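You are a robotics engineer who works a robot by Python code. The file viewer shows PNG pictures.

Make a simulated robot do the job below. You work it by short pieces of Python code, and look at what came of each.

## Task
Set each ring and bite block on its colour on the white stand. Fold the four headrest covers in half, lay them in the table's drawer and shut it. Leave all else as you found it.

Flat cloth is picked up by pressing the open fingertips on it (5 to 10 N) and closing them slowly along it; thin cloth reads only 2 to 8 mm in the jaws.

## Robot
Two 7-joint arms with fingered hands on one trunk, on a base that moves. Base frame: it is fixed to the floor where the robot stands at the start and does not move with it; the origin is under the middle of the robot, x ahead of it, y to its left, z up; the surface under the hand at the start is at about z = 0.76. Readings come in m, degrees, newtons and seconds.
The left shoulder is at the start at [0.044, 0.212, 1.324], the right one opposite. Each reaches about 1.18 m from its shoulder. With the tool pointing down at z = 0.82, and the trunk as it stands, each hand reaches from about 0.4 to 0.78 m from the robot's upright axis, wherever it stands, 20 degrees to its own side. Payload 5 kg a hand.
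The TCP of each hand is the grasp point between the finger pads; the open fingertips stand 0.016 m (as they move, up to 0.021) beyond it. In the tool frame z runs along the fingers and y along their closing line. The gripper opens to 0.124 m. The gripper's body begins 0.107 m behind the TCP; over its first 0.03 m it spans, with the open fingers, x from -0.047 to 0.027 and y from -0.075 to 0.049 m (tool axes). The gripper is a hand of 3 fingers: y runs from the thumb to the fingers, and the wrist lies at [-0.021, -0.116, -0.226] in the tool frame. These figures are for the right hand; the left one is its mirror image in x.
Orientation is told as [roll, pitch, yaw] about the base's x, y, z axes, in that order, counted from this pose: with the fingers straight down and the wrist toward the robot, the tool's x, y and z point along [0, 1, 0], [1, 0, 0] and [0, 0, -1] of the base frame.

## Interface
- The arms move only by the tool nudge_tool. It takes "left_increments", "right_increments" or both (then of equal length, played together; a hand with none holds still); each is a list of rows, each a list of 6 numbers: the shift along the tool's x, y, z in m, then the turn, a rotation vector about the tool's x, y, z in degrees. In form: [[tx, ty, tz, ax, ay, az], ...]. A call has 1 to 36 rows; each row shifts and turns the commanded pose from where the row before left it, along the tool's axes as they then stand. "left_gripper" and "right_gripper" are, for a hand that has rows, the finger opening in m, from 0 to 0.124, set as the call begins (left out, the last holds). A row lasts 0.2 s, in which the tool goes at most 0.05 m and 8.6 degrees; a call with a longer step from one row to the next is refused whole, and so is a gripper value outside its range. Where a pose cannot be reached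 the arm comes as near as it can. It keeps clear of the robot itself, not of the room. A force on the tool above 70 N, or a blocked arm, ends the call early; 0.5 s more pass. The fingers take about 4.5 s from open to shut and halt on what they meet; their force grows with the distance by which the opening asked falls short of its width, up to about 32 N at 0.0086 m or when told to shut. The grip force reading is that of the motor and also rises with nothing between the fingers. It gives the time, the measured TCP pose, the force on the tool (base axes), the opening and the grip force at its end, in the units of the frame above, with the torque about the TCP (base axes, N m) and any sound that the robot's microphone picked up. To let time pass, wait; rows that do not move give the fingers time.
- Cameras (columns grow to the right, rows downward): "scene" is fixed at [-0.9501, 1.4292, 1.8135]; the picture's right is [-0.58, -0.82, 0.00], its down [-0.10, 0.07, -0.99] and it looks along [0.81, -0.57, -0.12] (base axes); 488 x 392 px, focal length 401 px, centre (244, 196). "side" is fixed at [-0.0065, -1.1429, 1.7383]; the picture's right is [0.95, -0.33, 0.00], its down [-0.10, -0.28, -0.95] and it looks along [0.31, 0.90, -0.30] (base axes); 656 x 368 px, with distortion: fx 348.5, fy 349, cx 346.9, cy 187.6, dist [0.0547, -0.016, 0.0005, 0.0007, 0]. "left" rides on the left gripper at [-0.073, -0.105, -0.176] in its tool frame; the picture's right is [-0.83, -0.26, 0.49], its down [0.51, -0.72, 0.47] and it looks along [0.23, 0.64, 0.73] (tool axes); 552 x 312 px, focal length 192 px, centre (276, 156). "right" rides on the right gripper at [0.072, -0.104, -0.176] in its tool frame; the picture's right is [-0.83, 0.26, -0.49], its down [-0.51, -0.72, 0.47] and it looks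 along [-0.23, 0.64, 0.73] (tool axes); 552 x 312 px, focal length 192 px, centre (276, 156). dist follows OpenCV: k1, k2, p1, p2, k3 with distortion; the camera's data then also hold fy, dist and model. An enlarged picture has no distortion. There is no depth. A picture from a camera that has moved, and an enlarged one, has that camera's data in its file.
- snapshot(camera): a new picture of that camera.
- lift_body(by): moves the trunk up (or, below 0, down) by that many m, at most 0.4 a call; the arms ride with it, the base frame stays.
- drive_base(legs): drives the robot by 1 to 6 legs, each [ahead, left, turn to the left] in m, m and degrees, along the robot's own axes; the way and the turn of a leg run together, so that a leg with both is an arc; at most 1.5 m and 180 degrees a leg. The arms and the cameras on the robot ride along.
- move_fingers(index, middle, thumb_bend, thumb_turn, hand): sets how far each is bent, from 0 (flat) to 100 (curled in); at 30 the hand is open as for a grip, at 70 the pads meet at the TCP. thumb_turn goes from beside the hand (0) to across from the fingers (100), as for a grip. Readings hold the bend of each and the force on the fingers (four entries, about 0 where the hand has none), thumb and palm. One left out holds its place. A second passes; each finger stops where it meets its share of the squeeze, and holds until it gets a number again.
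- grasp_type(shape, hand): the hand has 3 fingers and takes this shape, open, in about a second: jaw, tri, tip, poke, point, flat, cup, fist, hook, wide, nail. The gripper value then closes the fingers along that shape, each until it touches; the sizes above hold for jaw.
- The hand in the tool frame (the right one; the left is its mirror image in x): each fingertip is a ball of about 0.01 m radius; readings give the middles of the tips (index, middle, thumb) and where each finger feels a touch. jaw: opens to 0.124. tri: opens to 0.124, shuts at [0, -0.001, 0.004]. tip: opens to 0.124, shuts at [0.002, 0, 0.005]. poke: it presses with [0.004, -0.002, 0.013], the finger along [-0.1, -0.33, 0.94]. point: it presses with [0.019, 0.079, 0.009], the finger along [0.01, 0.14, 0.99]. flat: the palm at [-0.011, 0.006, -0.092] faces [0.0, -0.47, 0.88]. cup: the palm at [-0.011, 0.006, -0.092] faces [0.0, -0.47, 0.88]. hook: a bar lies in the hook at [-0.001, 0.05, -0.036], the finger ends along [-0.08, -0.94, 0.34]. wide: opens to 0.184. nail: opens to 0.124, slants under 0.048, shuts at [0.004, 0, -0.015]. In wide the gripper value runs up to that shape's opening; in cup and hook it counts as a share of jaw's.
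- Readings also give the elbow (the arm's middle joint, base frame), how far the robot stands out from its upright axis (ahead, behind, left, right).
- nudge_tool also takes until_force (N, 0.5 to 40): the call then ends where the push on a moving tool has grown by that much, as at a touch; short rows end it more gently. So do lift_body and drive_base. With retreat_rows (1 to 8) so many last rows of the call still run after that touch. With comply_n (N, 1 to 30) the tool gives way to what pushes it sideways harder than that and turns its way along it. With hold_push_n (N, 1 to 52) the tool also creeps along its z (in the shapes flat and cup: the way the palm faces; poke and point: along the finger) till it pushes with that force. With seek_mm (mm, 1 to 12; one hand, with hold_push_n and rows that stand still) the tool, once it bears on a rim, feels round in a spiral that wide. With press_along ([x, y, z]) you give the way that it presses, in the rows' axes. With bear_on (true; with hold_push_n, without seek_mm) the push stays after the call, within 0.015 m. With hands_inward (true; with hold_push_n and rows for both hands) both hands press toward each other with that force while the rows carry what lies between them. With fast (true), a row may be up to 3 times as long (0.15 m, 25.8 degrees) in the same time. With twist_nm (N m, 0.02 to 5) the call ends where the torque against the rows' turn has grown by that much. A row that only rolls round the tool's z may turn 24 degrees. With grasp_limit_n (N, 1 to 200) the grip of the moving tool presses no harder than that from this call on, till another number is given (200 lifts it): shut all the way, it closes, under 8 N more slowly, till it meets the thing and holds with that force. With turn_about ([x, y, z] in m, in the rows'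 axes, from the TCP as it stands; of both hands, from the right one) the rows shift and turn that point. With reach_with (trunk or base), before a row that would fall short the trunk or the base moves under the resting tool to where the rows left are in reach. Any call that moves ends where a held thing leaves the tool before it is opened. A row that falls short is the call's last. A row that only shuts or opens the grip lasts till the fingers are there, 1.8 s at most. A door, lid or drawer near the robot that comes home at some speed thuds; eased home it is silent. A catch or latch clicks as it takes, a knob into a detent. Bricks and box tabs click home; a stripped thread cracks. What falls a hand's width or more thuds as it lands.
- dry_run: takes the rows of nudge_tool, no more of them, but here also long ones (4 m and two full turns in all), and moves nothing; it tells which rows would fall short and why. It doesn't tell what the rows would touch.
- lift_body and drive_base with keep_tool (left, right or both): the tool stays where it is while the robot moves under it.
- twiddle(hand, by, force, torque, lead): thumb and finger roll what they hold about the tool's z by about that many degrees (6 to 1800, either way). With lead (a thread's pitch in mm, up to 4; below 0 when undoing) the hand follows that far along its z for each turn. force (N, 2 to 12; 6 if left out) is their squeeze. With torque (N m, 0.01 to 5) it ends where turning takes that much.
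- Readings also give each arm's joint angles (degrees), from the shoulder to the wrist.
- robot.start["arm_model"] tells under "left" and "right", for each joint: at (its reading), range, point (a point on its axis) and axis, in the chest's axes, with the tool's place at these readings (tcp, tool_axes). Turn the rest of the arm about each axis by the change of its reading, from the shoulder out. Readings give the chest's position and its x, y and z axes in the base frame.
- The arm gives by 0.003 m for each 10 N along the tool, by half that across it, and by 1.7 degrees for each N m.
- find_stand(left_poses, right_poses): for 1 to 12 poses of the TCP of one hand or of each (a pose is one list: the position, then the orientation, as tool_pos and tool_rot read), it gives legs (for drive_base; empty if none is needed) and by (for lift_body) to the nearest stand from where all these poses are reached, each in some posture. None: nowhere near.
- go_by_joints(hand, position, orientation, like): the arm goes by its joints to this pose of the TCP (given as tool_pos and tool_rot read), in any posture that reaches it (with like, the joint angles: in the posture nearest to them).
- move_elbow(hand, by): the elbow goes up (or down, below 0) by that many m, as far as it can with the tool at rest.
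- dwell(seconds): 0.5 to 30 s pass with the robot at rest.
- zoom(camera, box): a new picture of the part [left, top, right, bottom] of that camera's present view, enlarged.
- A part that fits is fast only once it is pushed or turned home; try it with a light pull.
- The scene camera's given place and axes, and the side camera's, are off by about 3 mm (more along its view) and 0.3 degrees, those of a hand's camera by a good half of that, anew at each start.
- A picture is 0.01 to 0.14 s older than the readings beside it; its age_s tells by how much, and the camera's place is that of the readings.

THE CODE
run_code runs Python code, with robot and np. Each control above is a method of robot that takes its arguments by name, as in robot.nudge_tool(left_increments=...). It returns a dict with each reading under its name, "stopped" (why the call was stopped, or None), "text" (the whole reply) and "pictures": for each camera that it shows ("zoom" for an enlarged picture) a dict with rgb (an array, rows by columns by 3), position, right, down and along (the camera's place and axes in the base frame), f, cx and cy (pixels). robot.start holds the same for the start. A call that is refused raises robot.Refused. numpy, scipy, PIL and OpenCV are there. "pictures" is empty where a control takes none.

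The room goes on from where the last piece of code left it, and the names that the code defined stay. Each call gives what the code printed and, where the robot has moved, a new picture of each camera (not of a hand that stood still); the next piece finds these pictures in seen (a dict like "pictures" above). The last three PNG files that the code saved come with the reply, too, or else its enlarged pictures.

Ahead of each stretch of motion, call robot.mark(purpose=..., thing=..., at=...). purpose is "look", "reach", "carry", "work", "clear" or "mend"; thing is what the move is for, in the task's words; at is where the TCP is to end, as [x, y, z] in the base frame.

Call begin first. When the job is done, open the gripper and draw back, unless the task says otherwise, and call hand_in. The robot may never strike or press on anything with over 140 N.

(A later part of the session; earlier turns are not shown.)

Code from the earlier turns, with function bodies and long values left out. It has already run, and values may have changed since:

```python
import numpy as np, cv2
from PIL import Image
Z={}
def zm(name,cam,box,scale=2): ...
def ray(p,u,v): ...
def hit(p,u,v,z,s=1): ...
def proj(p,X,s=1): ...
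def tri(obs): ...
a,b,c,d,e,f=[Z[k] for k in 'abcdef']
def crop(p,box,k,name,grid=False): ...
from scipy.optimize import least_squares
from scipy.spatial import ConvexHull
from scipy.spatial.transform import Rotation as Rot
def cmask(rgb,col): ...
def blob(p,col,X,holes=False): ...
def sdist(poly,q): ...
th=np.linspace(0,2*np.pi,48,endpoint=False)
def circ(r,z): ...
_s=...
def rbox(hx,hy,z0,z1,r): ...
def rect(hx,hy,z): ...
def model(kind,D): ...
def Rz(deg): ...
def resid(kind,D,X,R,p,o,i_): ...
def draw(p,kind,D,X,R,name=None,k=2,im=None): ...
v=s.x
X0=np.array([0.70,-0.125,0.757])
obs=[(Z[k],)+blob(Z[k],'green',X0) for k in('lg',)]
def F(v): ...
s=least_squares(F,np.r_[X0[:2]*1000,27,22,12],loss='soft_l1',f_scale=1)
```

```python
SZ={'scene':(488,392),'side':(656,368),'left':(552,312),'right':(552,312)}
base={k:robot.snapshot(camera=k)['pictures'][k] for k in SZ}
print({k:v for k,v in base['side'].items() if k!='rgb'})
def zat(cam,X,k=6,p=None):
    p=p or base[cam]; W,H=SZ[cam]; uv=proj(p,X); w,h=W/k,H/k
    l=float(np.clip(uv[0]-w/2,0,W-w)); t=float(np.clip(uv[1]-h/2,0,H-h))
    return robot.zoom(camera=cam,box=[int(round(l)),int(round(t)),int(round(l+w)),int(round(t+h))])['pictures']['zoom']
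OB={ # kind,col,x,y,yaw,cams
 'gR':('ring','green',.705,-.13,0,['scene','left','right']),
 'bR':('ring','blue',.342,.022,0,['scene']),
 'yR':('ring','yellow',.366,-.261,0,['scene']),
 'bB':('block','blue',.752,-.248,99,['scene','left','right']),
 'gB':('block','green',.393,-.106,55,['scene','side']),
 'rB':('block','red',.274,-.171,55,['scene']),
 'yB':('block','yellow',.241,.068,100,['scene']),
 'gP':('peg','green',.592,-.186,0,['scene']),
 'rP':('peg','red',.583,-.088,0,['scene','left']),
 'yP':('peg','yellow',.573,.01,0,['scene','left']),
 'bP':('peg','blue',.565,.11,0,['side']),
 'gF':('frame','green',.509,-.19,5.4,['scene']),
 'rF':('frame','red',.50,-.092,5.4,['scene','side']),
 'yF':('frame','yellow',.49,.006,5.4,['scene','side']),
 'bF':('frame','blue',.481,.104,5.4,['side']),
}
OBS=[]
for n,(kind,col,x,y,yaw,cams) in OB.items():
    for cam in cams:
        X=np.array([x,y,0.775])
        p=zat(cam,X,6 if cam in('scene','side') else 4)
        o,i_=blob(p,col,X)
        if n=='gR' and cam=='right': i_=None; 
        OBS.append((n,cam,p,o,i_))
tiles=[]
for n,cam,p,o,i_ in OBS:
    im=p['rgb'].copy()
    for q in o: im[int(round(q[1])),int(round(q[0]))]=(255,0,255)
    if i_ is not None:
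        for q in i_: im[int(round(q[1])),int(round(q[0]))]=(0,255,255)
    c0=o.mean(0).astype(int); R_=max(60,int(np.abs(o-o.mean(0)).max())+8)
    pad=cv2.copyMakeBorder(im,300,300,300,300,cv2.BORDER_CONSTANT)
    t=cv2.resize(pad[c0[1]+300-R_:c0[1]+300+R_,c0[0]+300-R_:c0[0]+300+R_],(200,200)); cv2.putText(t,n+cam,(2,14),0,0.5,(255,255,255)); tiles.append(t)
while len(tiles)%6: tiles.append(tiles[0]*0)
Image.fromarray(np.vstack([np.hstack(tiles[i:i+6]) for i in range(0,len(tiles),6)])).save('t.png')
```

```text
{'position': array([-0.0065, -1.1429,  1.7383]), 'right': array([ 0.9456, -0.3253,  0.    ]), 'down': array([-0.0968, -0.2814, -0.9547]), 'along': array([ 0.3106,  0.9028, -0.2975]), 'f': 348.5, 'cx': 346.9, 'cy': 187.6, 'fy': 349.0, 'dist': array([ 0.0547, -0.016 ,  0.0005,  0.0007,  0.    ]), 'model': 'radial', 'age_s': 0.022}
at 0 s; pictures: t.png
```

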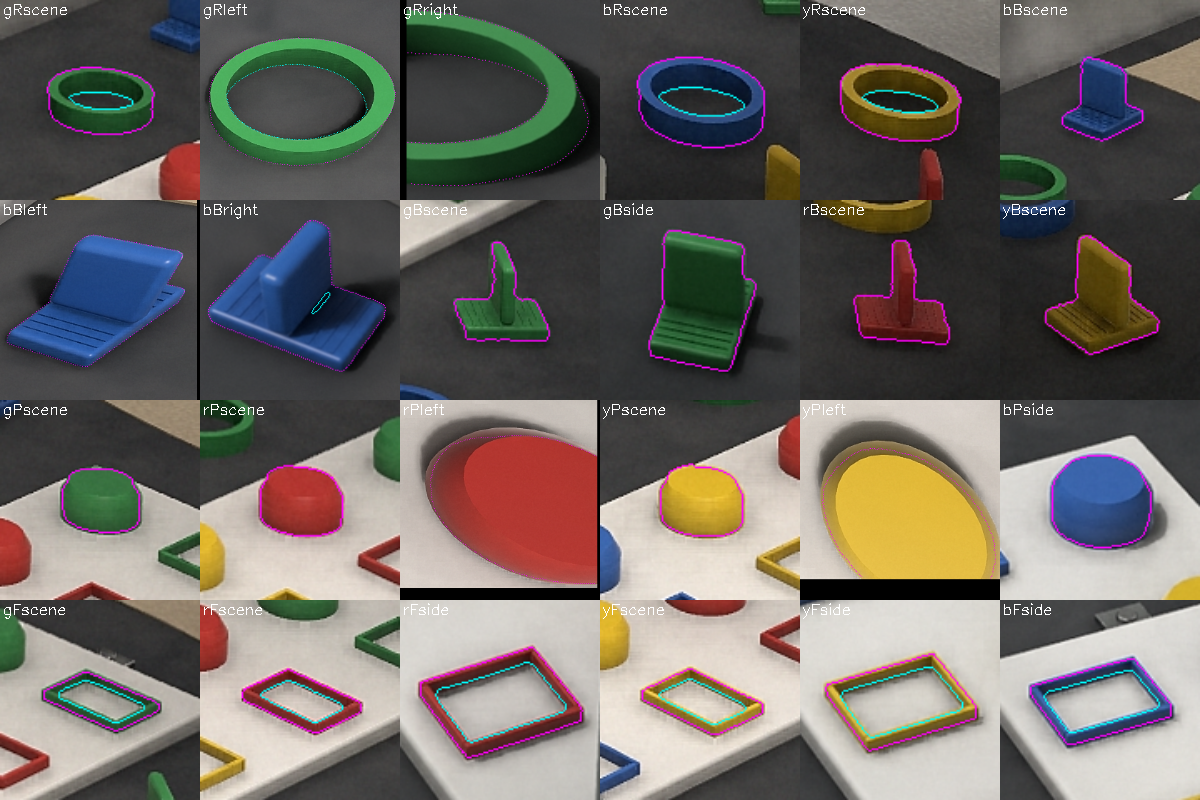

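```python
from scipy.ndimage import map_coordinates
def refine(p,q,L=3.0):
    if q is None: return None
    im=p['rgb'].astype(float)
    n=len(q); k=2
    t=np.roll(q,-k,0)-np.roll(q,k,0); ln=np.linalg.norm(t,axis=1); t/=ln[:,None]+1e-9
    nr=np.c_[t[:,1],-t[:,0]]
    ss=np.linspace(-L,L,25)
    P=q[:,None,:]+ss[None,:,None]*nr[:,None,:]
    C=np.stack([map_coordinates(im[...,c],[P[...,1],P[...,0]],order=1,mode='nearest') for c in range(3)],-1)
    a_=C[:,:3].mean(1); b_=C[:,-3:].mean(1); dv=b_-a_
    w=((C-a_[:,None])*dv[:,None]).sum(-1)/((dv**2).sum(-1)[:,None]+1e-9)
    w=np.clip(w,0,1); off=L-w.mean(1)*2*L*25/24+L/24
    ok=(np.linalg.norm(dv,axis=1)>12)&(ln<3*np.median(ln))&(np.abs(off)<2)
    return (q+off[:,None]*nr)[ok]
def resid(kind,D,X,R,p,o,i_):
    parts,hole=model(kind,D)
    r=np.min([sdist(proj(p,P@R.T+X),o) for P in parts],0)
    if hole is not None and i_ is not None:
        ri=np.max([sdist(proj(p,P@R.T+X),i_) for P in hole],0)
        r=np.r_[r,ri]
    return r
OBS2=[]
for n,cam,p,o,i_ in OBS:
    if n=='gR' and cam=='right':
        parts,hole=model('ring',[.031,.025,.013])
        hh=ConvexHull(o); dd=(o@hh.equations[:,:2].T+hh.equations[:,2]).max(1)
        oo=refine(p,o); dd=(oo@hh.equations[:,:2].T+hh.equations[:,2]).max(1)
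        OBS2.append((n,cam,p,oo[(dd>-2.5)&(oo[:,0]>4)],None)); continue
    OBS2.append((n,cam,p,refine(p,o)[::2],None if (i_ is None or n[1]=='B') else refine(p,i_)[::2]))
def corr(p,v):
    q=dict(p); R=Rot.from_rotvec(np.radians(v[3:6])).as_matrix()
    q['position']=np.array(p['position'])+v[:3]/1000
    for k in('right','down','along'): q[k]=R@np.array(p[k])
    return q
names=[n for n in OB if n[1] in 'RB']
cams=['scene','side','left','right']
order={'g':0,'r':1,'y':2,'b':3}
def unpack(v):
    i=0;C={}
    for c_ in cams: C[c_]=v[i:i+6]; i+=6
    zt,zs=v[i]/1000,v[i+1]/1000; i+=2
    D={'ring':v[i:i+3]/1000,'block':v[i+3:i+9]/1000,'peg':v[i+9:i+13]/1000,'frame':v[i+13:i+17]/1000}; i+=17
    sx,sy,syaw,pitch,gap=v[i:i+5]; i+=5
    P={}
    for n in names:
        P[n]=(np.array([v[i]/1000,v[i+1]/1000,zt]),v[i+2]); i+=3
    for c_,j in order.items():
        P[c_+'P']=(np.array([sx/1000,sy/1000,zs])+Rz(syaw)@np.array([0,j*pitch/1000,0]),syaw)
        P[c_+'F']=(np.array([sx/1000,sy/1000,zs])+Rz(syaw)@np.array([-gap/1000,j*pitch/1000,0]),syaw)
    return C,D,P
v0=np.r_[np.zeros(24),757,768,31,25,13,21.5,15.7,7.5,3.2,15.7,40,23,19,17,23,26,20,3,6,592,-186,5.4,98.5,83,np.concatenate([[OB[n][2]*1000,OB[n][3]*1000,OB[n][4]] for n in names])]
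sig={'scene':[3,3,3,.3,.3,.3],'side':[3,3,3,.3,.3,.3],'left':[3,3,3,.3,.3,.3],'right':[3,3,3,.3,.3,.3]}
def F(v):
    C,D,P=unpack(v); out=[]
    for n,cam,p,o,i_ in OBS2:
        kind=OB[n][0]
        r=resid(kind,D[kind],P[n][0],Rz(P[n][1]),corr(p,C[cam]),o,i_)
        out.append(r*np.sqrt(30/len(r)))
    for c_ in cams: out.append(C[c_]/np.array(sig[c_])*0.5)
    out.append([P[n][1]*0.01 for n in names if n[1]=='R'])
    return np.concatenate(out)
import time; t0=time.time()
s=least_squares(F,v0,loss='soft_l1',f_scale=1,max_nfev=25,x_scale=np.r_[[1,1,1,.05,.05,.05]*4,np.ones(len(v0)-24)])
print(time.time()-t0,np.sqrt(np.mean(s.fun**2)))
CC,DD,PP=unpack(s.x)
print(CC);print({k:v*1000 for k,v in DD.items()})
for n in PP: print(n,PP[n][0],round(PP[n][1],1))
for n,cam,p,o,i_ in OBS2:
    kind=OB[n][0]; r=resid(kind,DD[kind],PP[n][0],Rz(PP[n][1]),corr(p,CC[cam]),o,i_); print(n,cam,round(float(np.sqrt(np.mean(r**2))),2),end='; ')
```

```text
38.306286334991455 0.24935349971252002
{'scene': array([-0.7276,  1.3792, -1.3181, -0.3027,  0.1649, -0.1661]), 'side': array([ 0.6333, -0.8277, -3.3724,  0.1861, -0.1215,  0.0929]), 'left': array([ 1.9052, -2.6289,  4.4844,  0.0909,  0.3802,  0.169 ]), 'right': array([-1.7997,  1.9902,  0.6379,  0.0111,  0.0677, -0.0019])}
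{'ring': array([30.9844, 24.8972, 12.9815]), 'block': array([21.6586, 15.677 ,  7.7227,  3.6266, 15.6476, 39.6007]), 'peg': array([22.6517, 20.193 ,  9.8124, 20.5092]), 'frame': array([25.7193, 19.8229,  2.0878,  6.1548])}
gR [ 0.704  -0.1337  0.7618] -1.2
bR [0.3364 0.0131 0.7618] 1.8
yR [ 0.3605 -0.2723  0.7618] -3.0
bB [ 0.7481 -0.25    0.7618] 99.4
gB [ 0.385  -0.1135  0.7618] 54.7
rB [ 0.2683 -0.1807  0.7618] 46.2
yB [0.2353 0.0599 0.7618] 83.6
gP [ 0.5848 -0.1882  0.7737] 5.2
gF [ 0.5027 -0.1957  0.7737] 5.2
rP [ 0.5759 -0.0904  0.7737] 5.2
rF [ 0.4938 -0.0978  0.7737] 5.2
yP [0.567  0.0075 0.7737] 5.2
yF [0.4849 0.     0.7737] 5.2
bP [0.5581 0.1053 0.7737] 5.2
bF [0.4761 0.0979 0.7737] 5.2
gR scene 0.53; gR left 0.43; gR right 0.39; bR scene 0.32; yR scene 0.2; bB scene 0.42; bB left 0.33; bB right 0.34; gB scene 0.85; gB side 0.54; rB scene 0.3; yB scene 0.29; gP scene 0.55; rP scene 0.54; rP left 1.74; yP scene 0.53; yP left 1.36; bP side 0.74; gF scene 0.23; rF scene 0.23; rF side 0.3; yF scene 0.34; yF side 0.42; bF side 0.22;
at 0 s; pictures: none, as the robot has not moved
```

```python
def zc(name,cam,box,scale=2):
    p=robot.zoom(camera=cam,box=box)['pictures']['zoom']
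    if cam in('scene','side'): p=corr(p,CC[cam])
    Z[name]=p
    Image.fromarray(cv2.resize(p['rgb'],None,fx=scale,fy=scale,interpolation=cv2.INTER_CUBIC)).save(name+'.png'); return p
zc('g','scene',[240,215,360,311]); zc('h','scene',[170,270,322,392]); zc('i','side',[270,170,410,310])
```

```text
at 0 s; pictures: g.png, h.png, i.png
```

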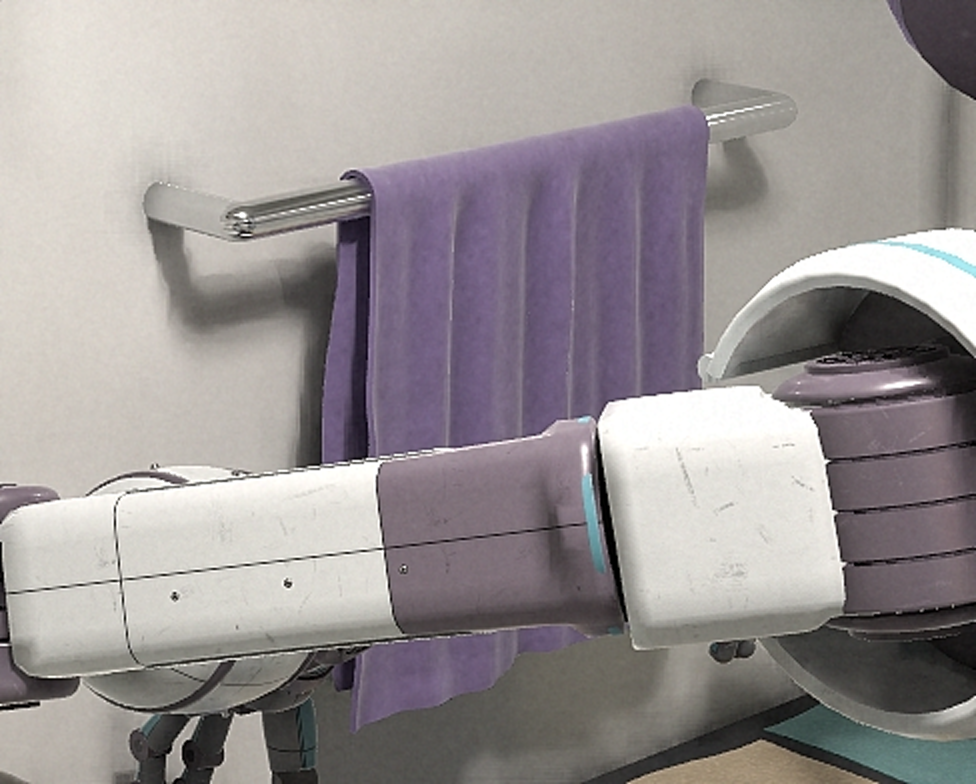

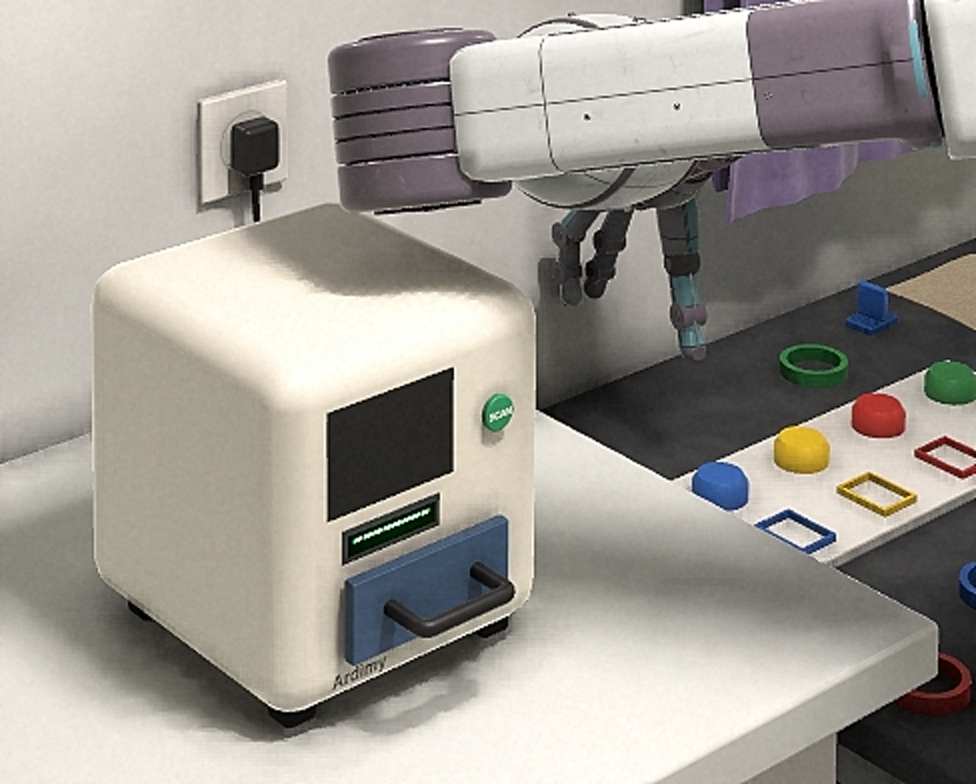

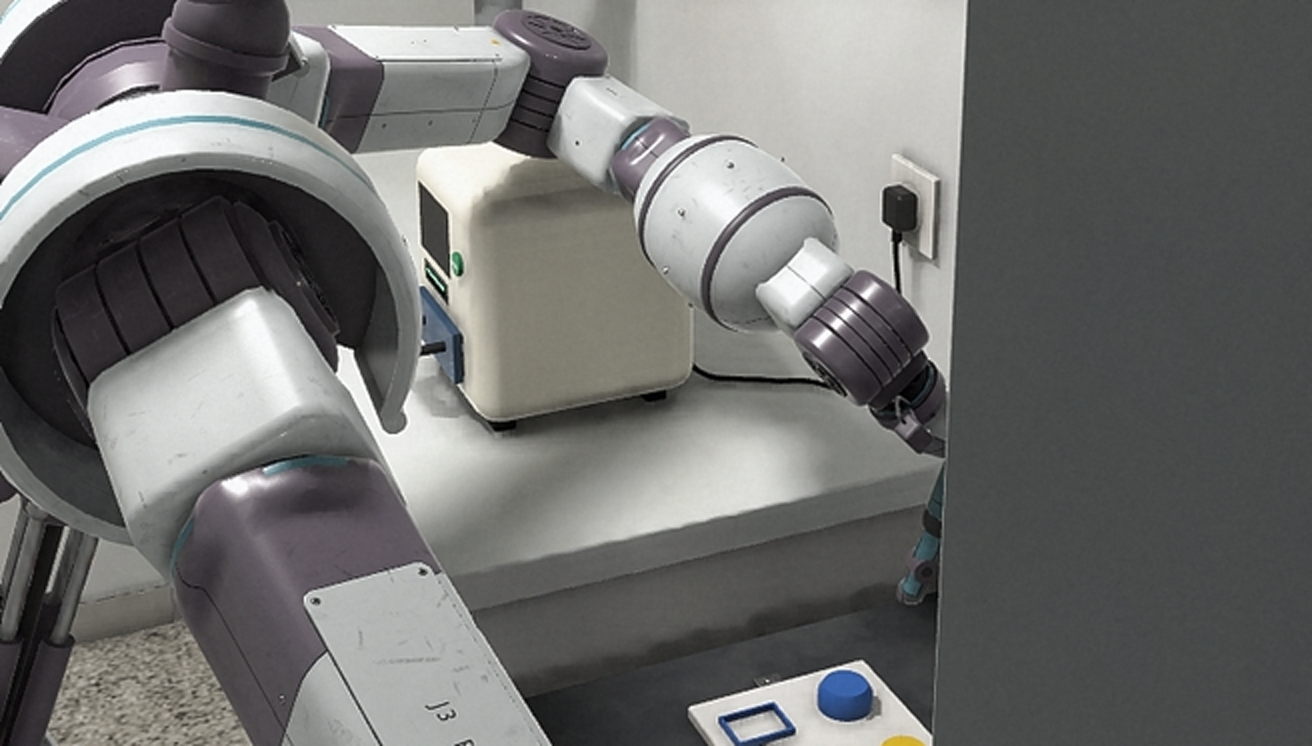

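```python
g,h,i=Z['g'],Z['h'],Z['i']
eL=corr(Z['e'],CC['left']); fR=corr(Z['f'],CC['right'])
ZT=0.7618
print('towel left bottom',tri([(g,355,731,2),(eL,736,176,2)]))
ac=corr(Z['a'],CC['scene']); bc=corr(Z['b'],CC['scene']); cc=corr(Z['c'],CC['scene'])
print('wall',hit(ac,0,266,ZT,2),hit(ac,660,0,ZT,2),hit(eL,530,377,ZT,2),hit(eL,1080,5,ZT,2),hit(fR,0,22,ZT,2),hit(fR,560,315,ZT,2))
TY=5.2; U=Rz(TY)[:,0]; Vv=Rz(TY)[:,1]
def T(X): return np.array([X@U,X@Vv,X[2]])
def B(u,v,z): return u*U+v*Vv+np.array([0,0,z])
def hitp(p,u,v,n,d,s=2):
    o,dd=ray(p,(u+.5)/s-.5,(v+.5)/s-.5); return o+dd*(d-o@n)/(dd@n)
print('wall T',T(hit(ac,0,266,ZT,2)),T(hit(ac,660,0,ZT,2)))
uw=T(hit(ac,660,0,ZT,2))[0]
print('rail mounts',hitp(g,160,205,U,uw),hitp(g,708,97,U,uw))
m=hitp(g,160,205,U,uw); print('rail corner',T(hitp(g,238,222,Vv,m@Vv)),T(m))
ur=T(hitp(g,238,222,Vv,m@Vv))[0]
print('towel',[T(hitp(g,*q,U,ur-0.015)) for q in[(372,200),(700,115),(355,731),(600,640)]])
print('towel R', T(hitp(fR,574,210,U,ur-0.015)))
print('scanner foot',tri([(h,495,632,2),(i,503,428,2)]), 'button',tri([(h,499,413,2),(i,457,264,2)]))
zc_=tri([(h,495,635,2),(i,503,430,2)])[0][2]
print('counter',T(hit(h,935,620,zc_,2)),T(hit(h,540,410,zc_,2)),T(hit(i,470,575,zc_,2)),T(hit(i,930,468,zc_,2)))
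print('table left',T(hit(i,530,697,ZT,2)),T(hit(i,890,605,ZT,2)),T(hit(bc,65,690,ZT,2)),T(hit(bc,170,760,ZT,2)))
print('table front',T(hit(bc,976,400,ZT,2)),T(hit(cc,944,352,ZT,2)),T(hit(cc,780,443,ZT,2)))
for n,(u,v) in dict(tanA=(22,299),tanB=(208,236),tanC=(444,332),tanD=(256,409),greyA=(295,422),greyB=(463,335),greyD=(597,545),greyC=(750,445),pinkA=(484,325),pinkC=(922,351),pinkD=(770,432),tealA=(211,226),tealD=(455,317),tealC=(603,242)).items():
    print(n,T(hit(cc,u,v,ZT+.002,2)))
for n in PP: print(n,T(PP[n][0]))
```

```text
towel left bottom (array([ 0.7194, -0.0426,  0.9199]), [0.0002, 0.0002])
wall [ 0.7988 -0.0083  0.7618] [ 0.8505 -0.5332  0.7618] [0.7865 0.158  0.7618] [ 0.8317 -0.3613  0.7618] [ 0.8001 -0.0233  0.7618] [ 0.8402 -0.4936  0.7618]
wall T [ 0.7948 -0.0807  0.7618] [ 0.7987 -0.6081  0.7618]
rail mounts [0.7948 0.0785 1.3004] [ 0.8496 -0.5236  1.301 ]
rail corner [0.7216 0.0061 1.3026] [0.7987 0.0061 1.3004]
towel [array([ 0.7066, -0.1082,  1.3037]), array([ 0.7066, -0.4692,  1.3173]), array([ 0.7066, -0.101 ,  0.9236]), array([ 0.7066, -0.3674,  0.9264])]
towel R [ 0.7066 -0.4866  0.9426]
scanner foot (array([0.3532, 0.4828, 0.8819]), [0.0026, 0.0026]) button (array([0.3194, 0.5043, 1.0525]), [0.0009, 0.0009])
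counter [0.2154 0.2122 0.8798] [0.6134 0.2102 0.8798] [0.2884 0.2124 0.8798] [0.7417 0.2155 0.8798]
table left [0.3312 0.1901 0.7618] [0.6872 0.1885 0.7618] [0.2954 0.2155 0.7618] [0.2409 0.2193 0.7618]
table front [ 0.1877 -0.2384  0.7618] [ 0.1981 -0.9129  0.7618] [ 0.2059 -0.6431  0.7618]
tanA [ 0.768  -0.392   0.7638]
tanB [ 0.7504 -0.6346  0.7638]
tanC [ 0.4907 -0.6175  0.7638]
tanD [ 0.5054 -0.371   0.7638]
greyA [ 0.4714 -0.3757  0.7638]
greyB [ 0.4768 -0.6247  0.7638]
greyD [ 0.2111 -0.3785  0.7638]
greyC [ 0.2175 -0.6175  0.7638]
pinkA [ 0.4765 -0.6567  0.7638]
pinkC [ 0.209  -0.8959  0.7638]
pinkD [ 0.2183 -0.6513  0.7638]
tealA [ 0.7634 -0.6565  0.7638]
tealD [ 0.5019 -0.652   0.7638]
tealC [ 0.507  -0.905   0.7638]
gR [ 0.689  -0.197   0.7618]
bR [ 0.3362 -0.0174  0.7618]
yR [ 0.3344 -0.3039  0.7618]
bB [ 0.7223 -0.3167  0.7618]
gB [ 0.3731 -0.1479  0.7618]
rB [ 0.2508 -0.2043  0.7618]
yB [0.2397 0.0383 0.7618]
gP [ 0.5653 -0.2405  0.7737]
gF [ 0.4829 -0.2405  0.7737]
rP [ 0.5653 -0.1422  0.7737]
rF [ 0.4829 -0.1422  0.7737]
yP [ 0.5654 -0.044   0.7737]
yF [ 0.4829 -0.0439  0.7737]
bP [0.5654 0.0543 0.7737]
bF [0.483  0.0543 0.7737]
at 0 s; pictures: none, as the robot has not moved
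```

```python
from scipy.spatial.transform import Slerp
R0=np.array([[0,1,0],[1,0,0],[0,0,-1.]]).T
def Rrpy(rpy): return Rot.from_euler('xyz',rpy,degrees=True).as_matrix()@R0
def rpy(R): return Rot.from_matrix(R@R0.T).as_euler('xyz',degrees=True)
def RT(yaw=0,roll=0,pitch=0): return Rrpy([roll,pitch,yaw+TY])
last=dict(robot.start)
def meas(h,r=None):
    r=r or last; return np.array(r[h+'_tool_pos'],float),Rrpy(r[h+'_tool_rot'])
CMD={h:meas(h) for h in('left','right')}
def dense(P0,wps,blend=0.5):
    pts=[P0]+list(wps); n=len(pts)
    def lerp(A,Bq,t): 
        return (A[0]+(Bq[0]-A[0])*t, A[1]@Rot.from_rotvec(t*Rot.from_matrix(A[1].T@Bq[1]).as_rotvec()).as_matrix())
    def dist(A,Bq): return max(np.linalg.norm(Bq[0]-A[0]),np.degrees(Rot.from_matrix(A[1].T@Bq[1]).magnitude())*0.005,1e-6)
    out=[pts[0]]; cur=pts[0]
    for k in range(1,n):
        if k<n-1:
            d0,d1=dist(pts[k-1],pts[k]),dist(pts[k],pts[k+1]); rr=blend*min(d0,d1)
            A=lerp(pts[k],pts[k-1],rr/d0); C=lerp(pts[k],pts[k+1],rr/d1)
            out+=[lerp(cur,A,t) for t in np.linspace(0,1,21)[1:]]
            out+=[lerp(lerp(A,pts[k],t),lerp(pts[k],C,t),t) for t in np.linspace(0,1,21)[1:]]; cur=C
        else: out+=[lerp(cur,pts[k],t) for t in np.linspace(0,1,21)[1:]]
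    return out,lerp
def sample(P0,wps,v=0.04,w=7.5,n=None,blend=0.5,e0=True,e1=True):
    D,lerp=dense(P0,wps,blend)
    ds=[max(np.linalg.norm(b_[0]-a_[0])/v,np.degrees(Rot.from_matrix(a_[1].T@b_[1]).magnitude())/w,1e-9) for a_,b_ in zip(D[:-1],D[1:])]
    S=np.r_[0,np.cumsum(ds)]; L=S[-1]
    def prof(n):
        k=np.arange(n); wt=np.ones(n)
        if e0: wt=np.minimum(wt,(k+1)/2.5)
        if e1: wt=np.minimum(wt,(n-k)/3.0)
        return wt
    if n is None:
        n=1
        while prof(n).sum()<L: n+=1
    wt=prof(n); s=np.cumsum(wt)/wt.sum()*L
    res=[]
    for x in s:
        j=min(np.searchsorted(S,x,side='right')-1,len(D)-2); res.append(lerp(D[j],D[j+1],float(np.clip((x-S[j])/(S[j+1]-S[j]),0,1))))
    return res
def torows(P0,poses):
    rows=[];p,R=P0
    for q,Q in poses:
        rows.append([float(x) for x in np.r_[R.T@(q-p),np.degrees(Rot.from_matrix(R.T@Q).as_rotvec())]]); p,R=q,Q
    return rows
def dry(**kw):
    args={}
    for h,w_ in kw.items(): args[h+'_increments']=torows(CMD[h],w_)
    r=robot.dry_run(**args); return r
r=dry(right=sample(CMD['right'],[(B(.60,-.25,.86),RT(0,0,-12)),(B(.689,-.197,.7835),RT())]))
print(r.keys()); print(r['text'])
print(RT(0,0,-12))
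print(RT(-85.8,37,0))
print(RT(-85.8,-37,0))
```

```text
dict_keys(['stopped', 'text', 'every row is in reach', 'right fingertips at the last pose, as now bent (base frame)', 'pictures'])
every row is in reach
right fingertips at the last pose, as now bent (base frame): [[0.774, -0.118, 0.78], [0.777, -0.143, 0.779], [0.632, -0.14, 0.782]]
[[-0.0906  0.9741  0.2071]
 [ 0.9959  0.0887  0.0188]
 [ 0.      0.2079 -0.9781]]
[[ 0.7879  0.1633  0.5937]
 [ 0.1304 -0.9866  0.0983]
 [ 0.6018  0.     -0.7986]]
[[ 0.7879  0.1633 -0.5937]
 [ 0.1304 -0.9866 -0.0983]
 [-0.6018  0.     -0.7986]]
at 0 s; pictures: scene, side
```

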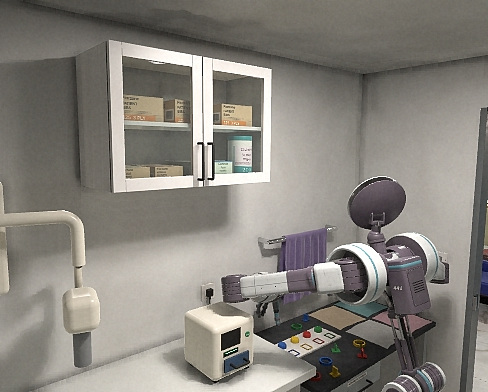

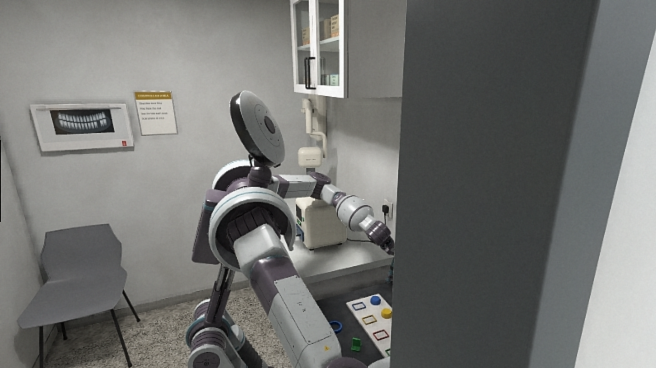

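```python
G=(B(.722,-.317,.79),RT(-85.8,37,0))
pre=(B(.60,-.30,.85),RT(-85.8,37,0))
place=(B(.483,.054,.802),RT(0,37,0))
for name,w in dict(grasp=[(B(.58,-.05,.9),RT(-40,18,0)),pre,G],place=[(B(.58,-.05,.9),RT(-40,18,0)),pre,G,pre,(B(.483,.0,.87),RT(-10,37,0)),place]).items():
    ps=sample(CMD['left'],w,v=0.06,w=12); print(len(ps))
    print(name,dry(left=ps)['text'])
G=(B(.722,-.317,.79),RT(94.2,-37,0))
pre=(B(.60,-.32,.85),RT(94.2,-37,0))
place=(B(.483,.054,.802),RT(0,-37,0))
for name,w in dict(grasp=[pre,G],place=[pre,G,pre,(B(.483,.0,.87),RT(10,-37,0)),place]).items():
    ps=sample(CMD['right'],w,v=0.06,w=12); print(len(ps))
    print(name,dry(right=ps)['text'])
```

```text
12
grasp every row is in reach
left fingertips at the last pose, as now bent (base frame): [[0.754, -0.321, 0.782], [0.774, -0.318, 0.796], [0.737, -0.179, 0.789]]
20
place every row is in reach
left fingertips at the last pose, as now bent (base frame): [[0.547, 0.1, 0.794], [0.545, 0.12, 0.808], [0.404, 0.093, 0.801]]
13
grasp every row is in reach
right fingertips at the last pose, as now bent (base frame): [[0.731, -0.181, 0.781], [0.752, -0.177, 0.796], [0.761, -0.321, 0.788]]
22
place every row is in reach
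right fingertips at the last pose, as now bent (base frame): [[0.547, 0.109, 0.793], [0.55, 0.089, 0.808], [0.405, 0.09, 0.8]]
at 0 s; pictures: scene, side
```

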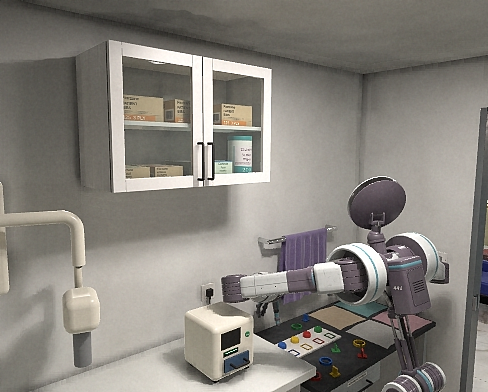

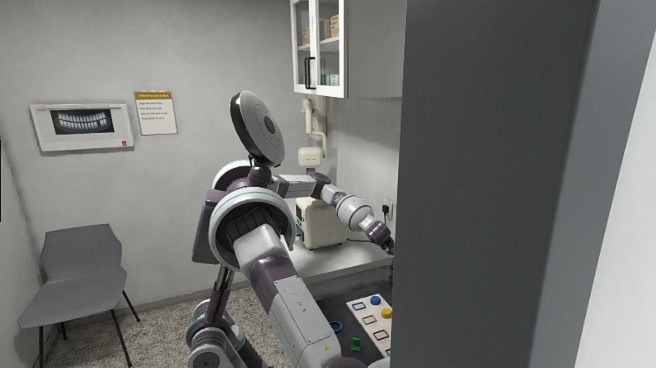

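```python
AM=robot.start['arm_model']
def chest(r=None):
    r=r or last; return np.array(r['chest position']),np.array(r['chest axes']).T
def fk(h,q,r=None):
    m=AM[h]; R=np.eye(3); t=np.zeros(3); pts=[];axs=[]
    for j in range(7):
        a_=np.array(m['axis'][j]);a_/=np.linalg.norm(a_); p=np.array(m['point'][j])
        pts.append(R@p+t); axs.append(R@a_)
        Rj=Rot.from_rotvec(a_*np.radians(q[j]-m['at'][j])).as_matrix()
        t=t+R@(p-Rj@p); R=R@Rj
    c0,C=chest(r)
    return c0+C@(R@np.array(m['tcp'])+t), C@R@np.array(m['tool_axes']).T, [c0+C@p for p in pts],[C@a_ for a_ in axs]
def iksim(h,poses,q=None,r=None,show=3):
    q=np.array(q if q is not None else (r or last)[h+'_joint angles'],float); rg=np.array(AM[h]['range'])
    for k,(P,Q) in enumerate(poses):
        for it in range(30):
            p,R,pts,axs=fk(h,q,r); U_,_,Vt=np.linalg.svd(R); R=U_@Vt
            e=np.r_[P-p,Rot.from_matrix(Q@R.T).as_rotvec()*0.3]
            if np.linalg.norm(e)<3e-4: break
            J=np.array([np.r_[np.cross(a_,p-x),a_*0.3] for a_,x in zip(axs,pts)]).T
            dq=J.T@np.linalg.solve(J@J.T+1e-4*np.eye(6),e); q=np.clip(q+np.degrees(dq),rg[:,0],rg[:,1])
        if show and (k%show==0 or k==len(poses)-1): print(k,'tcp',T(p).round(2),'elb',T(pts[3]).round(2),'wr',T(pts[5]).round(2),q.round(0),round(float(np.linalg.norm(e)),3))
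    return q
print(fk('left',last['left_joint angles'])[0],fk('left',last['left_joint angles'])[2][3])
G=(B(.722,-.317,.79),RT(-85.8,37,0));pre=(B(.60,-.30,.85),RT(-85.8,37,0));place=(B(.483,.054,.802),RT(0,37,0))
iksim('left',sample(CMD['left'],[(B(.58,-.05,.9),RT(-40,18,0)),pre,G,pre,(B(.483,.0,.87),RT(-10,37,0)),place]))
G=(B(.722,-.317,.79),RT(94.2,-37,0));pre=(B(.60,-.32,.85),RT(94.2,-37,0));place=(B(.483,.054,.802),RT(0,-37,0))
iksim('right',sample(CMD['right'],[(B(.60,-.25,.86),RT(0,0,-12)),(B(.689,-.197,.7835),RT()),(B(.565,-.24,.80),RT()),pre,G,pre,(B(.483,.0,.87),RT(10,-37,0)),place]))
```

```text
[0.6874 0.0922 0.8804] [0.4058 0.5088 1.2194]
0 tcp [0.68 0.02 0.88] elb [0.45 0.47 1.22] wr [0.57 0.06 1.11] [  93.   42. -100.  112.   33.  -69.   82.] 0.0
3 tcp [ 0.63 -0.02  0.89] elb [0.47 0.44 1.23] wr [0.51 0.01 1.11] [  96.   38. -105.  119.   29.  -71.   72.] 0.0
6 tcp [ 0.59 -0.09  0.89] elb [0.5  0.38 1.24] wr [ 0.46 -0.04  1.11] [  98.   30. -109.  120.   25.  -70.   61.] 0.0
9 tcp [ 0.59 -0.2   0.87] elb [0.53 0.28 1.24] wr [ 0.46 -0.12  1.07] [  99.   18. -113.  112.   19.  -61.   50.] 0.0
12 tcp [ 0.63 -0.3   0.84] elb [0.53 0.2  1.23] wr [ 0.5  -0.19  1.03] [  99.    8. -117.   97.   17.  -46.   39.] 0.0
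15 tcp [ 0.65 -0.31  0.83] elb [0.53 0.19 1.23] wr [ 0.52 -0.2   1.02] [  99.    7. -117.   93.   17.  -43.   38.] 0.0
18 tcp [ 0.58 -0.24  0.85] elb [0.53 0.23 1.22] wr [ 0.42 -0.17  1.05] [  97.   11. -115.  110.   15.  -68.   48.] 0.0
21 tcp [ 0.54 -0.15  0.86] elb [0.52 0.25 1.19] wr [ 0.38 -0.14  1.05] [  93.   15. -113.  117.   16.  -92.   61.] 0.0
24 tcp [ 0.51 -0.06  0.87] elb [0.5  0.29 1.15] wr [ 0.35 -0.12  1.06] [  88.   18. -109.  122.   20. -111.   73.] 0.0
27 tcp [0.48 0.03 0.83] elb [0.51 0.3  1.19] wr [ 0.36 -0.08  1.03] [  93.   20. -119.  122.   33. -115.   98.] 0.001
29 tcp [0.48 0.05 0.8 ] elb [0.5  0.32 1.17] wr [ 0.37 -0.06  0.99] [  90.   22. -120.  120.   33. -114.  100.] 0.0
0 tcp [ 0.64 -0.51  0.88] elb [ 0.1  -0.65  1.15] wr [ 0.52 -0.52  1.1 ] [ 43.  67. -36. 104.  48. -53.  33.] 0.0
3 tcp [ 0.62 -0.4   0.87] elb [ 0.1  -0.64  1.11] wr [ 0.49 -0.42  1.08] [ 39.  62. -37. 115.  32. -57.  45.] 0.0
6 tcp [ 0.61 -0.28  0.86] elb [ 0.12 -0.59  1.04] wr [ 0.45 -0.3   1.06] [ 37.  53. -41. 122.  17. -63.  52.] 0.0
9 tcp [ 0.66 -0.21  0.8 ] elb [ 0.2  -0.51  0.99] wr [ 0.54 -0.23  1.02] [ 45.  39. -47. 108.  19. -69.  46.] 0.0
12 tcp [ 0.57 -0.25  0.8 ] elb [ 0.13 -0.58  1.03] wr [ 0.45 -0.27  1.03] [ 38.  51. -47. 120.  20. -64.  44.] 0.0
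15 tcp [ 0.58 -0.27  0.82] elb [ 0.12 -0.61  1.08] wr [ 0.44 -0.32  1.03] [ 41.  58. -51. 120.  25. -49.  26.] 0.0
18 tcp [ 0.58 -0.28  0.83] elb [ 0.12 -0.64  1.13] wr [ 0.45 -0.36  1.03] [ 48.  64. -59. 118.  36. -33.   2.] 0.0
21 tcp [ 0.59 -0.3   0.84] elb [ 0.14 -0.66  1.18] wr [ 0.46 -0.4   1.03] [ 62.  69. -74. 114.  63. -21. -38.] 0.0
24 tcp [ 0.62 -0.32  0.84] elb [ 0.16 -0.66  1.2 ] wr [ 0.51 -0.44  1.03] [ 71.  67. -81. 106. 104. -25. -95.] 0.0
27 tcp [ 0.65 -0.32  0.82] elb [ 0.18 -0.64  1.18] wr [ 0.54 -0.44  1.02] [  70.   64.  -80.  101.  107.  -27. -101.] 0.0
30 tcp [ 0.58 -0.26  0.85] elb [ 0.15 -0.66  1.19] wr [ 0.44 -0.34  1.05] [ 67.  67. -81. 122.  38. -26. -22.] 0.0
33 tcp [ 0.55 -0.17  0.86] elb [ 0.18 -0.59  1.07] wr [ 0.38 -0.2   1.05] [ 53.  53. -70. 131.   7. -60.  10.] 0.0
36 tcp [ 0.51 -0.09  0.86] elb [ 0.23 -0.46  0.97] wr [ 0.35 -0.05  1.06] [ 48.  33. -70. 130.  -9. -94.  22.] 0.0
39 tcp [0.49 0.   0.86] elb [ 0.23 -0.3   0.9 ] wr [0.35 0.1  1.05] [  43.   12.  -70.  120.  -25. -115.   27.] 0.003
42 tcp [0.48 0.05 0.8 ] elb [ 0.19 -0.22  0.88] wr [0.37 0.17 0.99] [  37.    2.  -67.  106.  -35. -115.   33.] 0.0
at 0 s; pictures: none, as the robot has not moved
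```

```python
def upd(r):
    global last
    for k,v in r.items():
        if k!='pictures': last[k]=v
def st(h,r=None):
    r=r or last
    p,R=meas(h,r); e=rpy(R); e[2]-=TY
    print(h,'T',T(p),'rpy',e.round(1),'w',r[h+'_width'],'grip',r[h+'_grip_force'],'F',r[h+'_ft_force'],'ff',r[h+'_finger forces'],'elb',T(np.array(r[h+'_elbow'])).round(2),'q',r[h+'_joint angles'])
def run(left=None,right=None,lg=None,rg=None,quiet=False,**kw):
    args=dict(kw)
    if left is not None and right is not None:
        n=max(len(left),len(right)); left=list(left)+[left[-1]]*(n-len(left)); right=list(right)+[right[-1]]*(n-len(right))
    for h,ps,g_ in(('left',left,lg),('right',right,rg)):
        if ps is not None:
            args[h+'_increments']=torows(CMD[h],ps)
            if g_ is not None: args[h+'_gripper']=float(g_)
    r=robot.nudge_tool(**args); upd(r)
    special=any(k in kw for k in('until_force','hold_push_n','comply_n','twist_nm'))
    for h,ps in(('left',left),('right',right)):
        if ps is not None:
            m=meas(h); err=np.linalg.norm(m[0]-ps[-1][0])
            CMD[h]=m if (r['stopped'] or 'hold_push_n' in kw or 'comply_n' in kw or err>0.006) else ps[-1]
            if not quiet: st(h); print('   err',(T(m[0])-T(ps[-1][0])).round(4))
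    extra=[l for l in r['text'].split('\n') if not l.startswith(('left_','right_','clock','trunk travel','robot x','stands out','chest '))]
    print('t',r['clock'],'stopped',r['stopped'],extra)
    return r
def mark(purpose,thing,P): robot.mark(purpose=purpose,thing=thing,at=[round(float(x),4) for x in P])
mark('reach','green ring',B(.689,-.197,.784))
r=run(right=sample(CMD['right'],[(B(.575,-.40,.88),RT(0,0,-8)),(B(.58,-.22,.865),RT(0,0,-12)),(B(.63,-.201,.84),RT(0,0,-12))]),rg=0.092)
print(r['text'])
```

```text
right T [ 0.6301 -0.2006  0.8402] rpy [ -0.2 -11.9  -0.2] w 0.0912 grip 0.0 F [0.4, 1.0, 0.5] ff [0.0, 0.0, 0.1, 0.0, 0.0, 0.0] elb [ 0.15 -0.52  0.98] q [38.4, 41.3, -44.2, 118.8, 7.5, -67.5, 51.3]
   err [0.0001 0.0004 0.0002]
t 2.9 stopped None ["right joints allow a turn about the tool's z of: [80.0, -250.0]"]
clock: 2.9
left_tool_pos: [0.6877, 0.0924, 0.8806]
left_tool_rot: [0.0, -0.1, -0.1]
left_ft_force: [0.2, -0.2, -0.4]
left_wrist_torque: [0.03, -0.01, 0.0]
left_width: 0.1235
left_grip_force: 0.0
left_shape: jaw
left_bend: [30.0, 30.0, 30.0, 97.0]
left_finger forces: [0.1, 0.0, 0.0, 0.1, 0.2, 0.1]
left_fingertips: [[-0.0092, 0.0712, 0.0033], [0.0161, 0.0711, 0.0052], [-0.0003, -0.0721, 0.0018]]
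left_joint angles: [92.5, 42.5, -99.0, 111.2, 33.9, -68.2, 83.7]
left_elbow: [0.406, 0.5091, 1.2198]
right_tool_pos: [0.6457, -0.1427, 0.8402]
right_tool_rot: [-0.2, -11.9, 5.0]
right_ft_force: [0.4, 1.0, 0.5]
right_wrist_torque: [-0.15, 0.1, -0.11]
right_width: 0.0912
right_grip_force: 0.0
right_shape: jaw
right_bend: [40.0, 40.0, 41.0, 99.0]
right_finger forces: [0.0, 0.0, 0.1, 0.0, 0.0, 0.0]
right_fingertips: [[0.0077, 0.0553, 0.0053], [-0.014, 0.0546, 0.0056], [0.0, -0.0567, 0.0031]]
right_joint angles: [38.4, 41.3, -44.2, 118.8, 7.5, -67.5, 51.3]
right_elbow: [0.199, -0.5081, 0.9819]
right joints allow a turn about the tool's z of: [80.0, -250.0]
trunk travel left (down, up): [-0.51, 0.054]
robot x, y, heading: [-0.0046, 0.0019, -0.3]
stands out: [0.78, 0.26, 0.59, 0.6]
chest position: [0.0248, 0.0001, 1.3313]
chest axes: [[0.9518, -0.0001, -0.3069], [0.0, 1.0, -0.0001], [0.3069, 0.0001, 0.9518]]
at 3 s; pictures: scene, right, side
```

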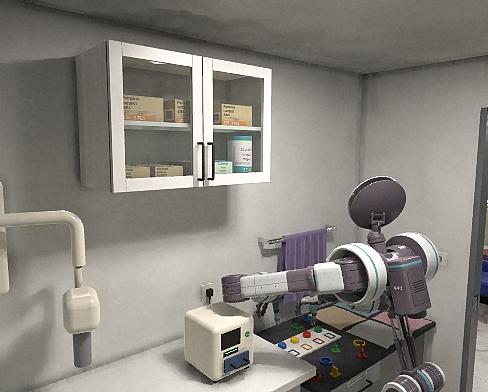

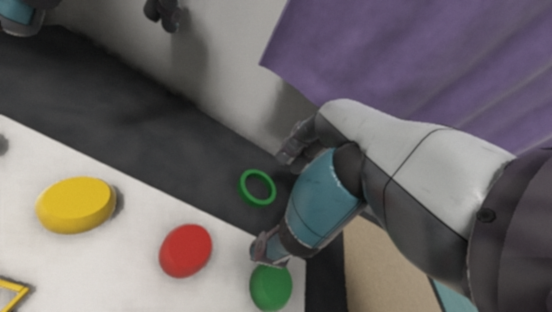

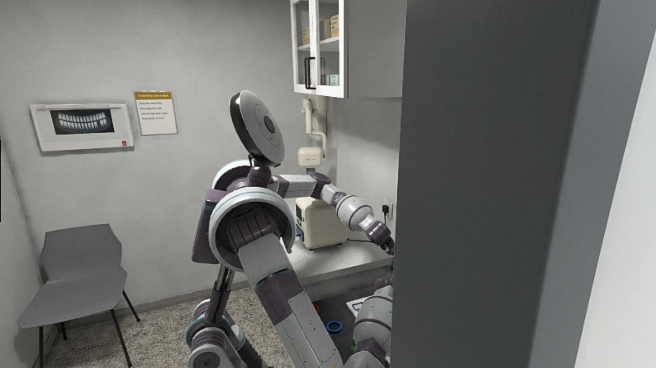

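```python
def snap(cam): return robot.snapshot(camera=cam)['pictures'][cam]
def grab(cam,col,X,k=4,inner=True):
    p0=snap(cam); p=zat(cam,X,k,p0); o,i_=blob(p,col,X)
    return p,refine(p,o),(refine(p,i_) if (i_ is not None and inner) else None)
def fit1(kind,ob,X0,yaw=None,freez=True,R=None,name=None,D=None,fs=0.7,keep=None):
    p,o,i_=ob; D=DD[kind] if D is None else D
    if keep is not None: o=o[keep(o)]
    def un(v): return np.array([v[0]/1000,v[1]/1000,v[2]/1000 if freez else X0[2]]), Rz(v[3] if yaw is not None else 0)
    def F(v): return np.r_[resid(kind,D,*un(v),p,o,i_),1e-4*(v-v0)]
    v0=np.r_[np.array(X0)*1000,yaw or 0]
    s=least_squares(F,v0,loss='soft_l1',f_scale=2); s=least_squares(F,s.x,loss='cauchy',f_scale=fs)
    X,R=un(s.x)
    if name: draw(p,kind,D,X,R,name,1)
    print(kind,'T',T(X),'yawT',round(s.x[3]-TY,1) if yaw is not None else '', 'med',round(float(np.median(np.abs(s.fun))),2),'inl',round(float(np.mean(np.abs(s.fun)<1.5)),2))
    return X,s.x[3]
ob=grab('right','green',PP['gR'][0]+[0,0,.006]); gR,_=fit1('ring',ob,PP['gR'][0],name='o1')
obs=[]
for n,col in(('rP','red'),('yP','yellow'),('gP','green')):
    ob=grab('right',col,PP[n][0]+[0,0,.012],3,False); obs.append((n,ob)); fit1('peg',ob,PP[n][0],freez=False,name='o2' if n=='gP' else None); print(T(PP[n][0]))
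p=snap('left'); Image.fromarray(cv2.resize(p['rgb'],None,fx=2,fy=2,interpolation=cv2.INTER_CUBIC)).save('l.png')
```

```text
ring T [ 0.6917 -0.1994  0.7603] yawT  med 0.19 inl 0.98
peg T [ 0.5674 -0.1452  0.7737] yawT  med 0.95 inl 0.8
[ 0.5653 -0.1422  0.7737]
peg T [ 0.5675 -0.0479  0.7737] yawT  med 1.7 inl 0.46
[ 0.5654 -0.044   0.7737]
peg T [ 0.5678 -0.2417  0.7737] yawT  med 1.05 inl 0.6
[ 0.5653 -0.2405  0.7737]
at 3 s; pictures: o1.png, o2.png, l.png
```

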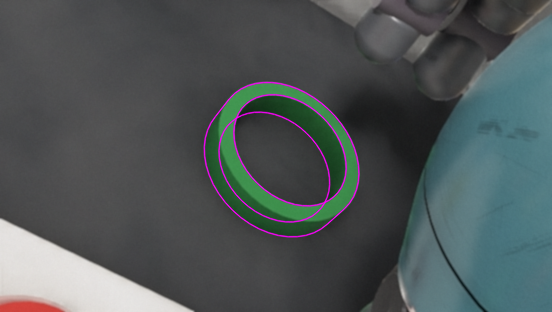

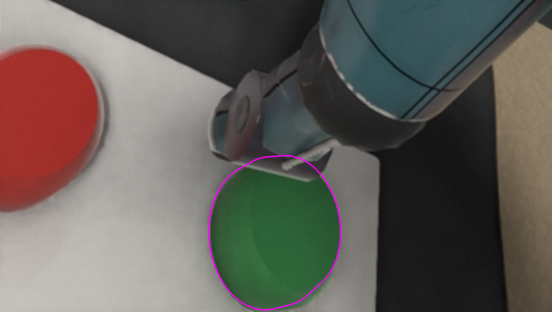

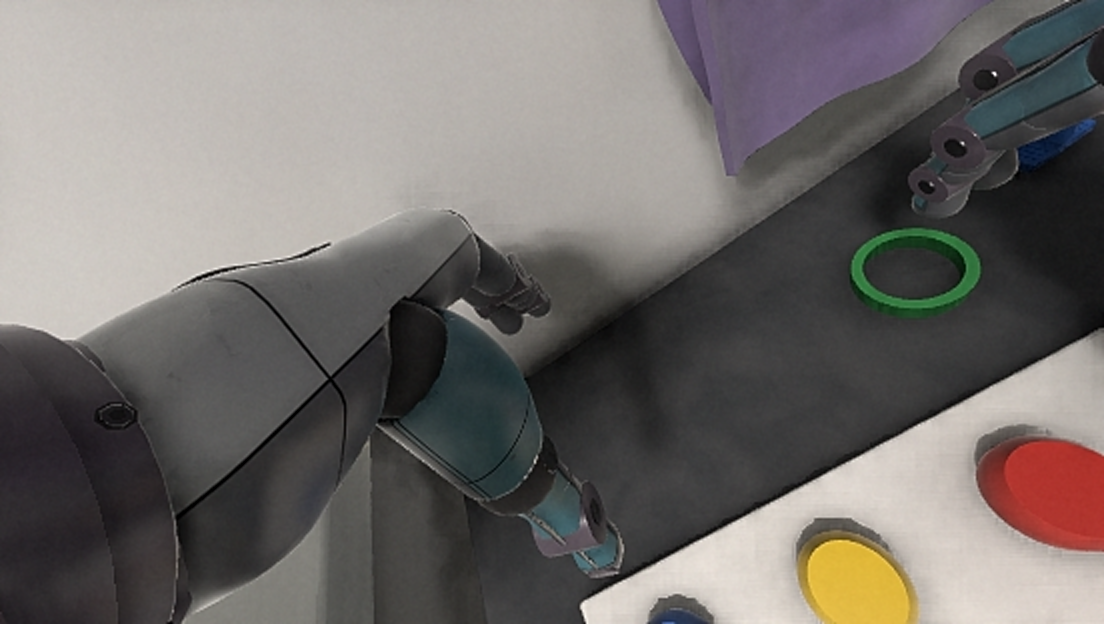

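```python
def down(h,dz,step=0.0015,force=3,back=0.0,**kw):
    p,R=CMD[h]; n=int(np.ceil(dz/step))
    ps=[(p-np.array([0,0,step*(k+1)]),R) for k in range(n)]
    if back: ps.append((ps[-1][0]+np.array([0,0,back]),R)); kw['retreat_rows']=1
    return run(**{h:ps},until_force=force,**kw)
mark('reach','green ring',B(.6917,-.1964,.776))
r=run(right=sample(CMD['right'],[(B(.68,-.1965,.798),RT(0,0,-9)),(B(.6917,-.1964,.782),RT(0,0,-2))],v=0.022,w=4))
r=down('right',0.012)
print(last['right_fingertips'])
```

```text
right T [ 0.6923 -0.1958  0.7826] rpy [ 0.1 -1.9 -0.2] w 0.0912 grip 0.1 F [0.2, 0.2, 0.1] ff [0.0, 0.0, 0.1, 0.1, 0.0, 0.0] elb [ 0.22 -0.49  0.98] q [46.5, 34.9, -47.1, 102.7, 17.9, -67.5, 44.6]
   err [0.0006 0.0006 0.0006]
t 4.7 stopped None ["right joints allow a turn about the tool's z of: [130.0, -210.0]"]
right T [ 0.6916 -0.1963  0.7766] rpy [ 0.1 -1.9 -0.2] w 0.0912 grip 0.2 F [0.0, 0.2, 0.5] ff [0.0, 0.1, 0.1, 0.1, 0.3, 0.0] elb [ 0.21 -0.48  0.98] q [46.2, 34.8, -47.1, 102.3, 17.6, -67.0, 44.6]
   err [-0.0001  0.0001  0.0066]
t 6.4 stopped stopped in row 6 (right hand): the force on the tool changed by as much as was asked; the commanded pose now lies on the row's line, as far along as the tool got ["right joints allow a turn about the tool's z of: [130.0, -210.0]", "stopped in row 6 (right hand): the force on the tool changed by as much as was asked; the commanded pose now lies on the row's line, as far along as the tool got"]
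[[0.0077, 0.0553, 0.0053], [-0.014, 0.0546, 0.0056], [0.0, -0.0567, 0.0031]]
at 6 s; pictures: scene, right, side
```

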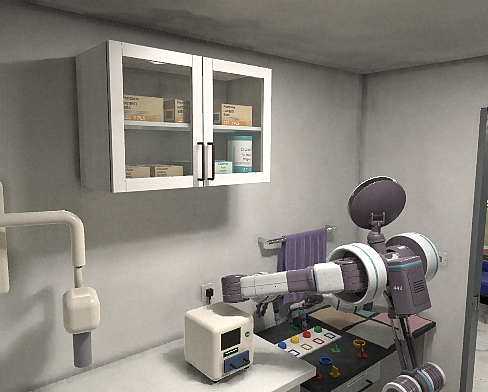

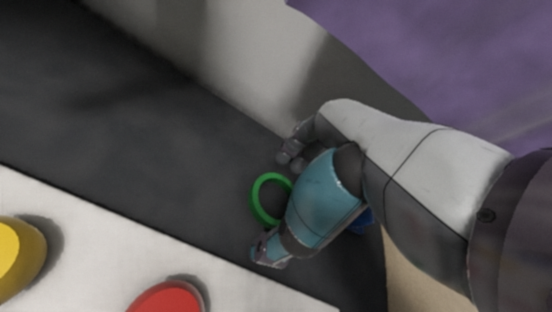

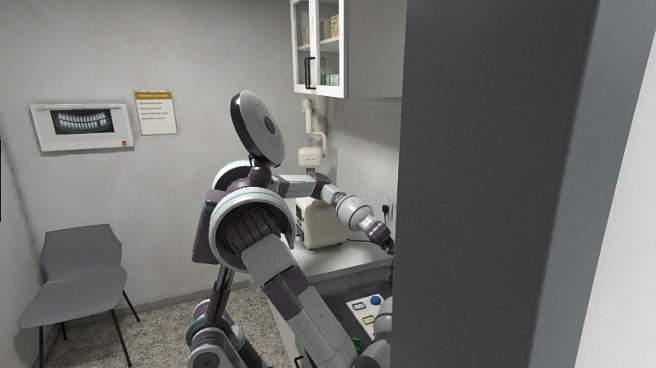

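```python
p,R=CMD['right']
r=run(right=[(p+[0,0,0.0005],R)]+[(p+[0,0,0.0005],R)]*5,rg=0.045,grasp_limit_n=12)
print(last['right_fingertips'],last['right_bend'])
p0=snap('right'); pz=zat('right',meas('right')[0],4,p0); Image.fromarray(cv2.resize(pz['rgb'],None,fx=2,fy=2,interpolation=cv2.INTER_CUBIC)).save('o1.png')
zc('o2','scene',[275,290,357,356],2)
```

```text
right T [ 0.6914 -0.1962  0.7772] rpy [ 0.1 -1.8 -0.2] w 0.0528 grip 12.0 F [-0.3, 0.0, 2.1] ff [7.3, 3.8, 0.0, 0.1, 12.6, 0.0] elb [ 0.22 -0.48  0.98] q [46.2, 34.8, -47.1, 102.3, 17.7, -67.0, 44.5]
   err [-0.0002  0.0001  0.0001]
t 8.7 stopped None ["right joints allow a turn about the tool's z of: [130.0, -210.0]"]
[[0.0089, 0.035, 0.0052], [-0.0164, 0.0352, 0.0046], [0.0004, -0.0404, 0.0042]] [53.0, 54.0, 52.0, 100.0]
at 9 s; pictures: scene, right, side, o1.png, o2.png
```

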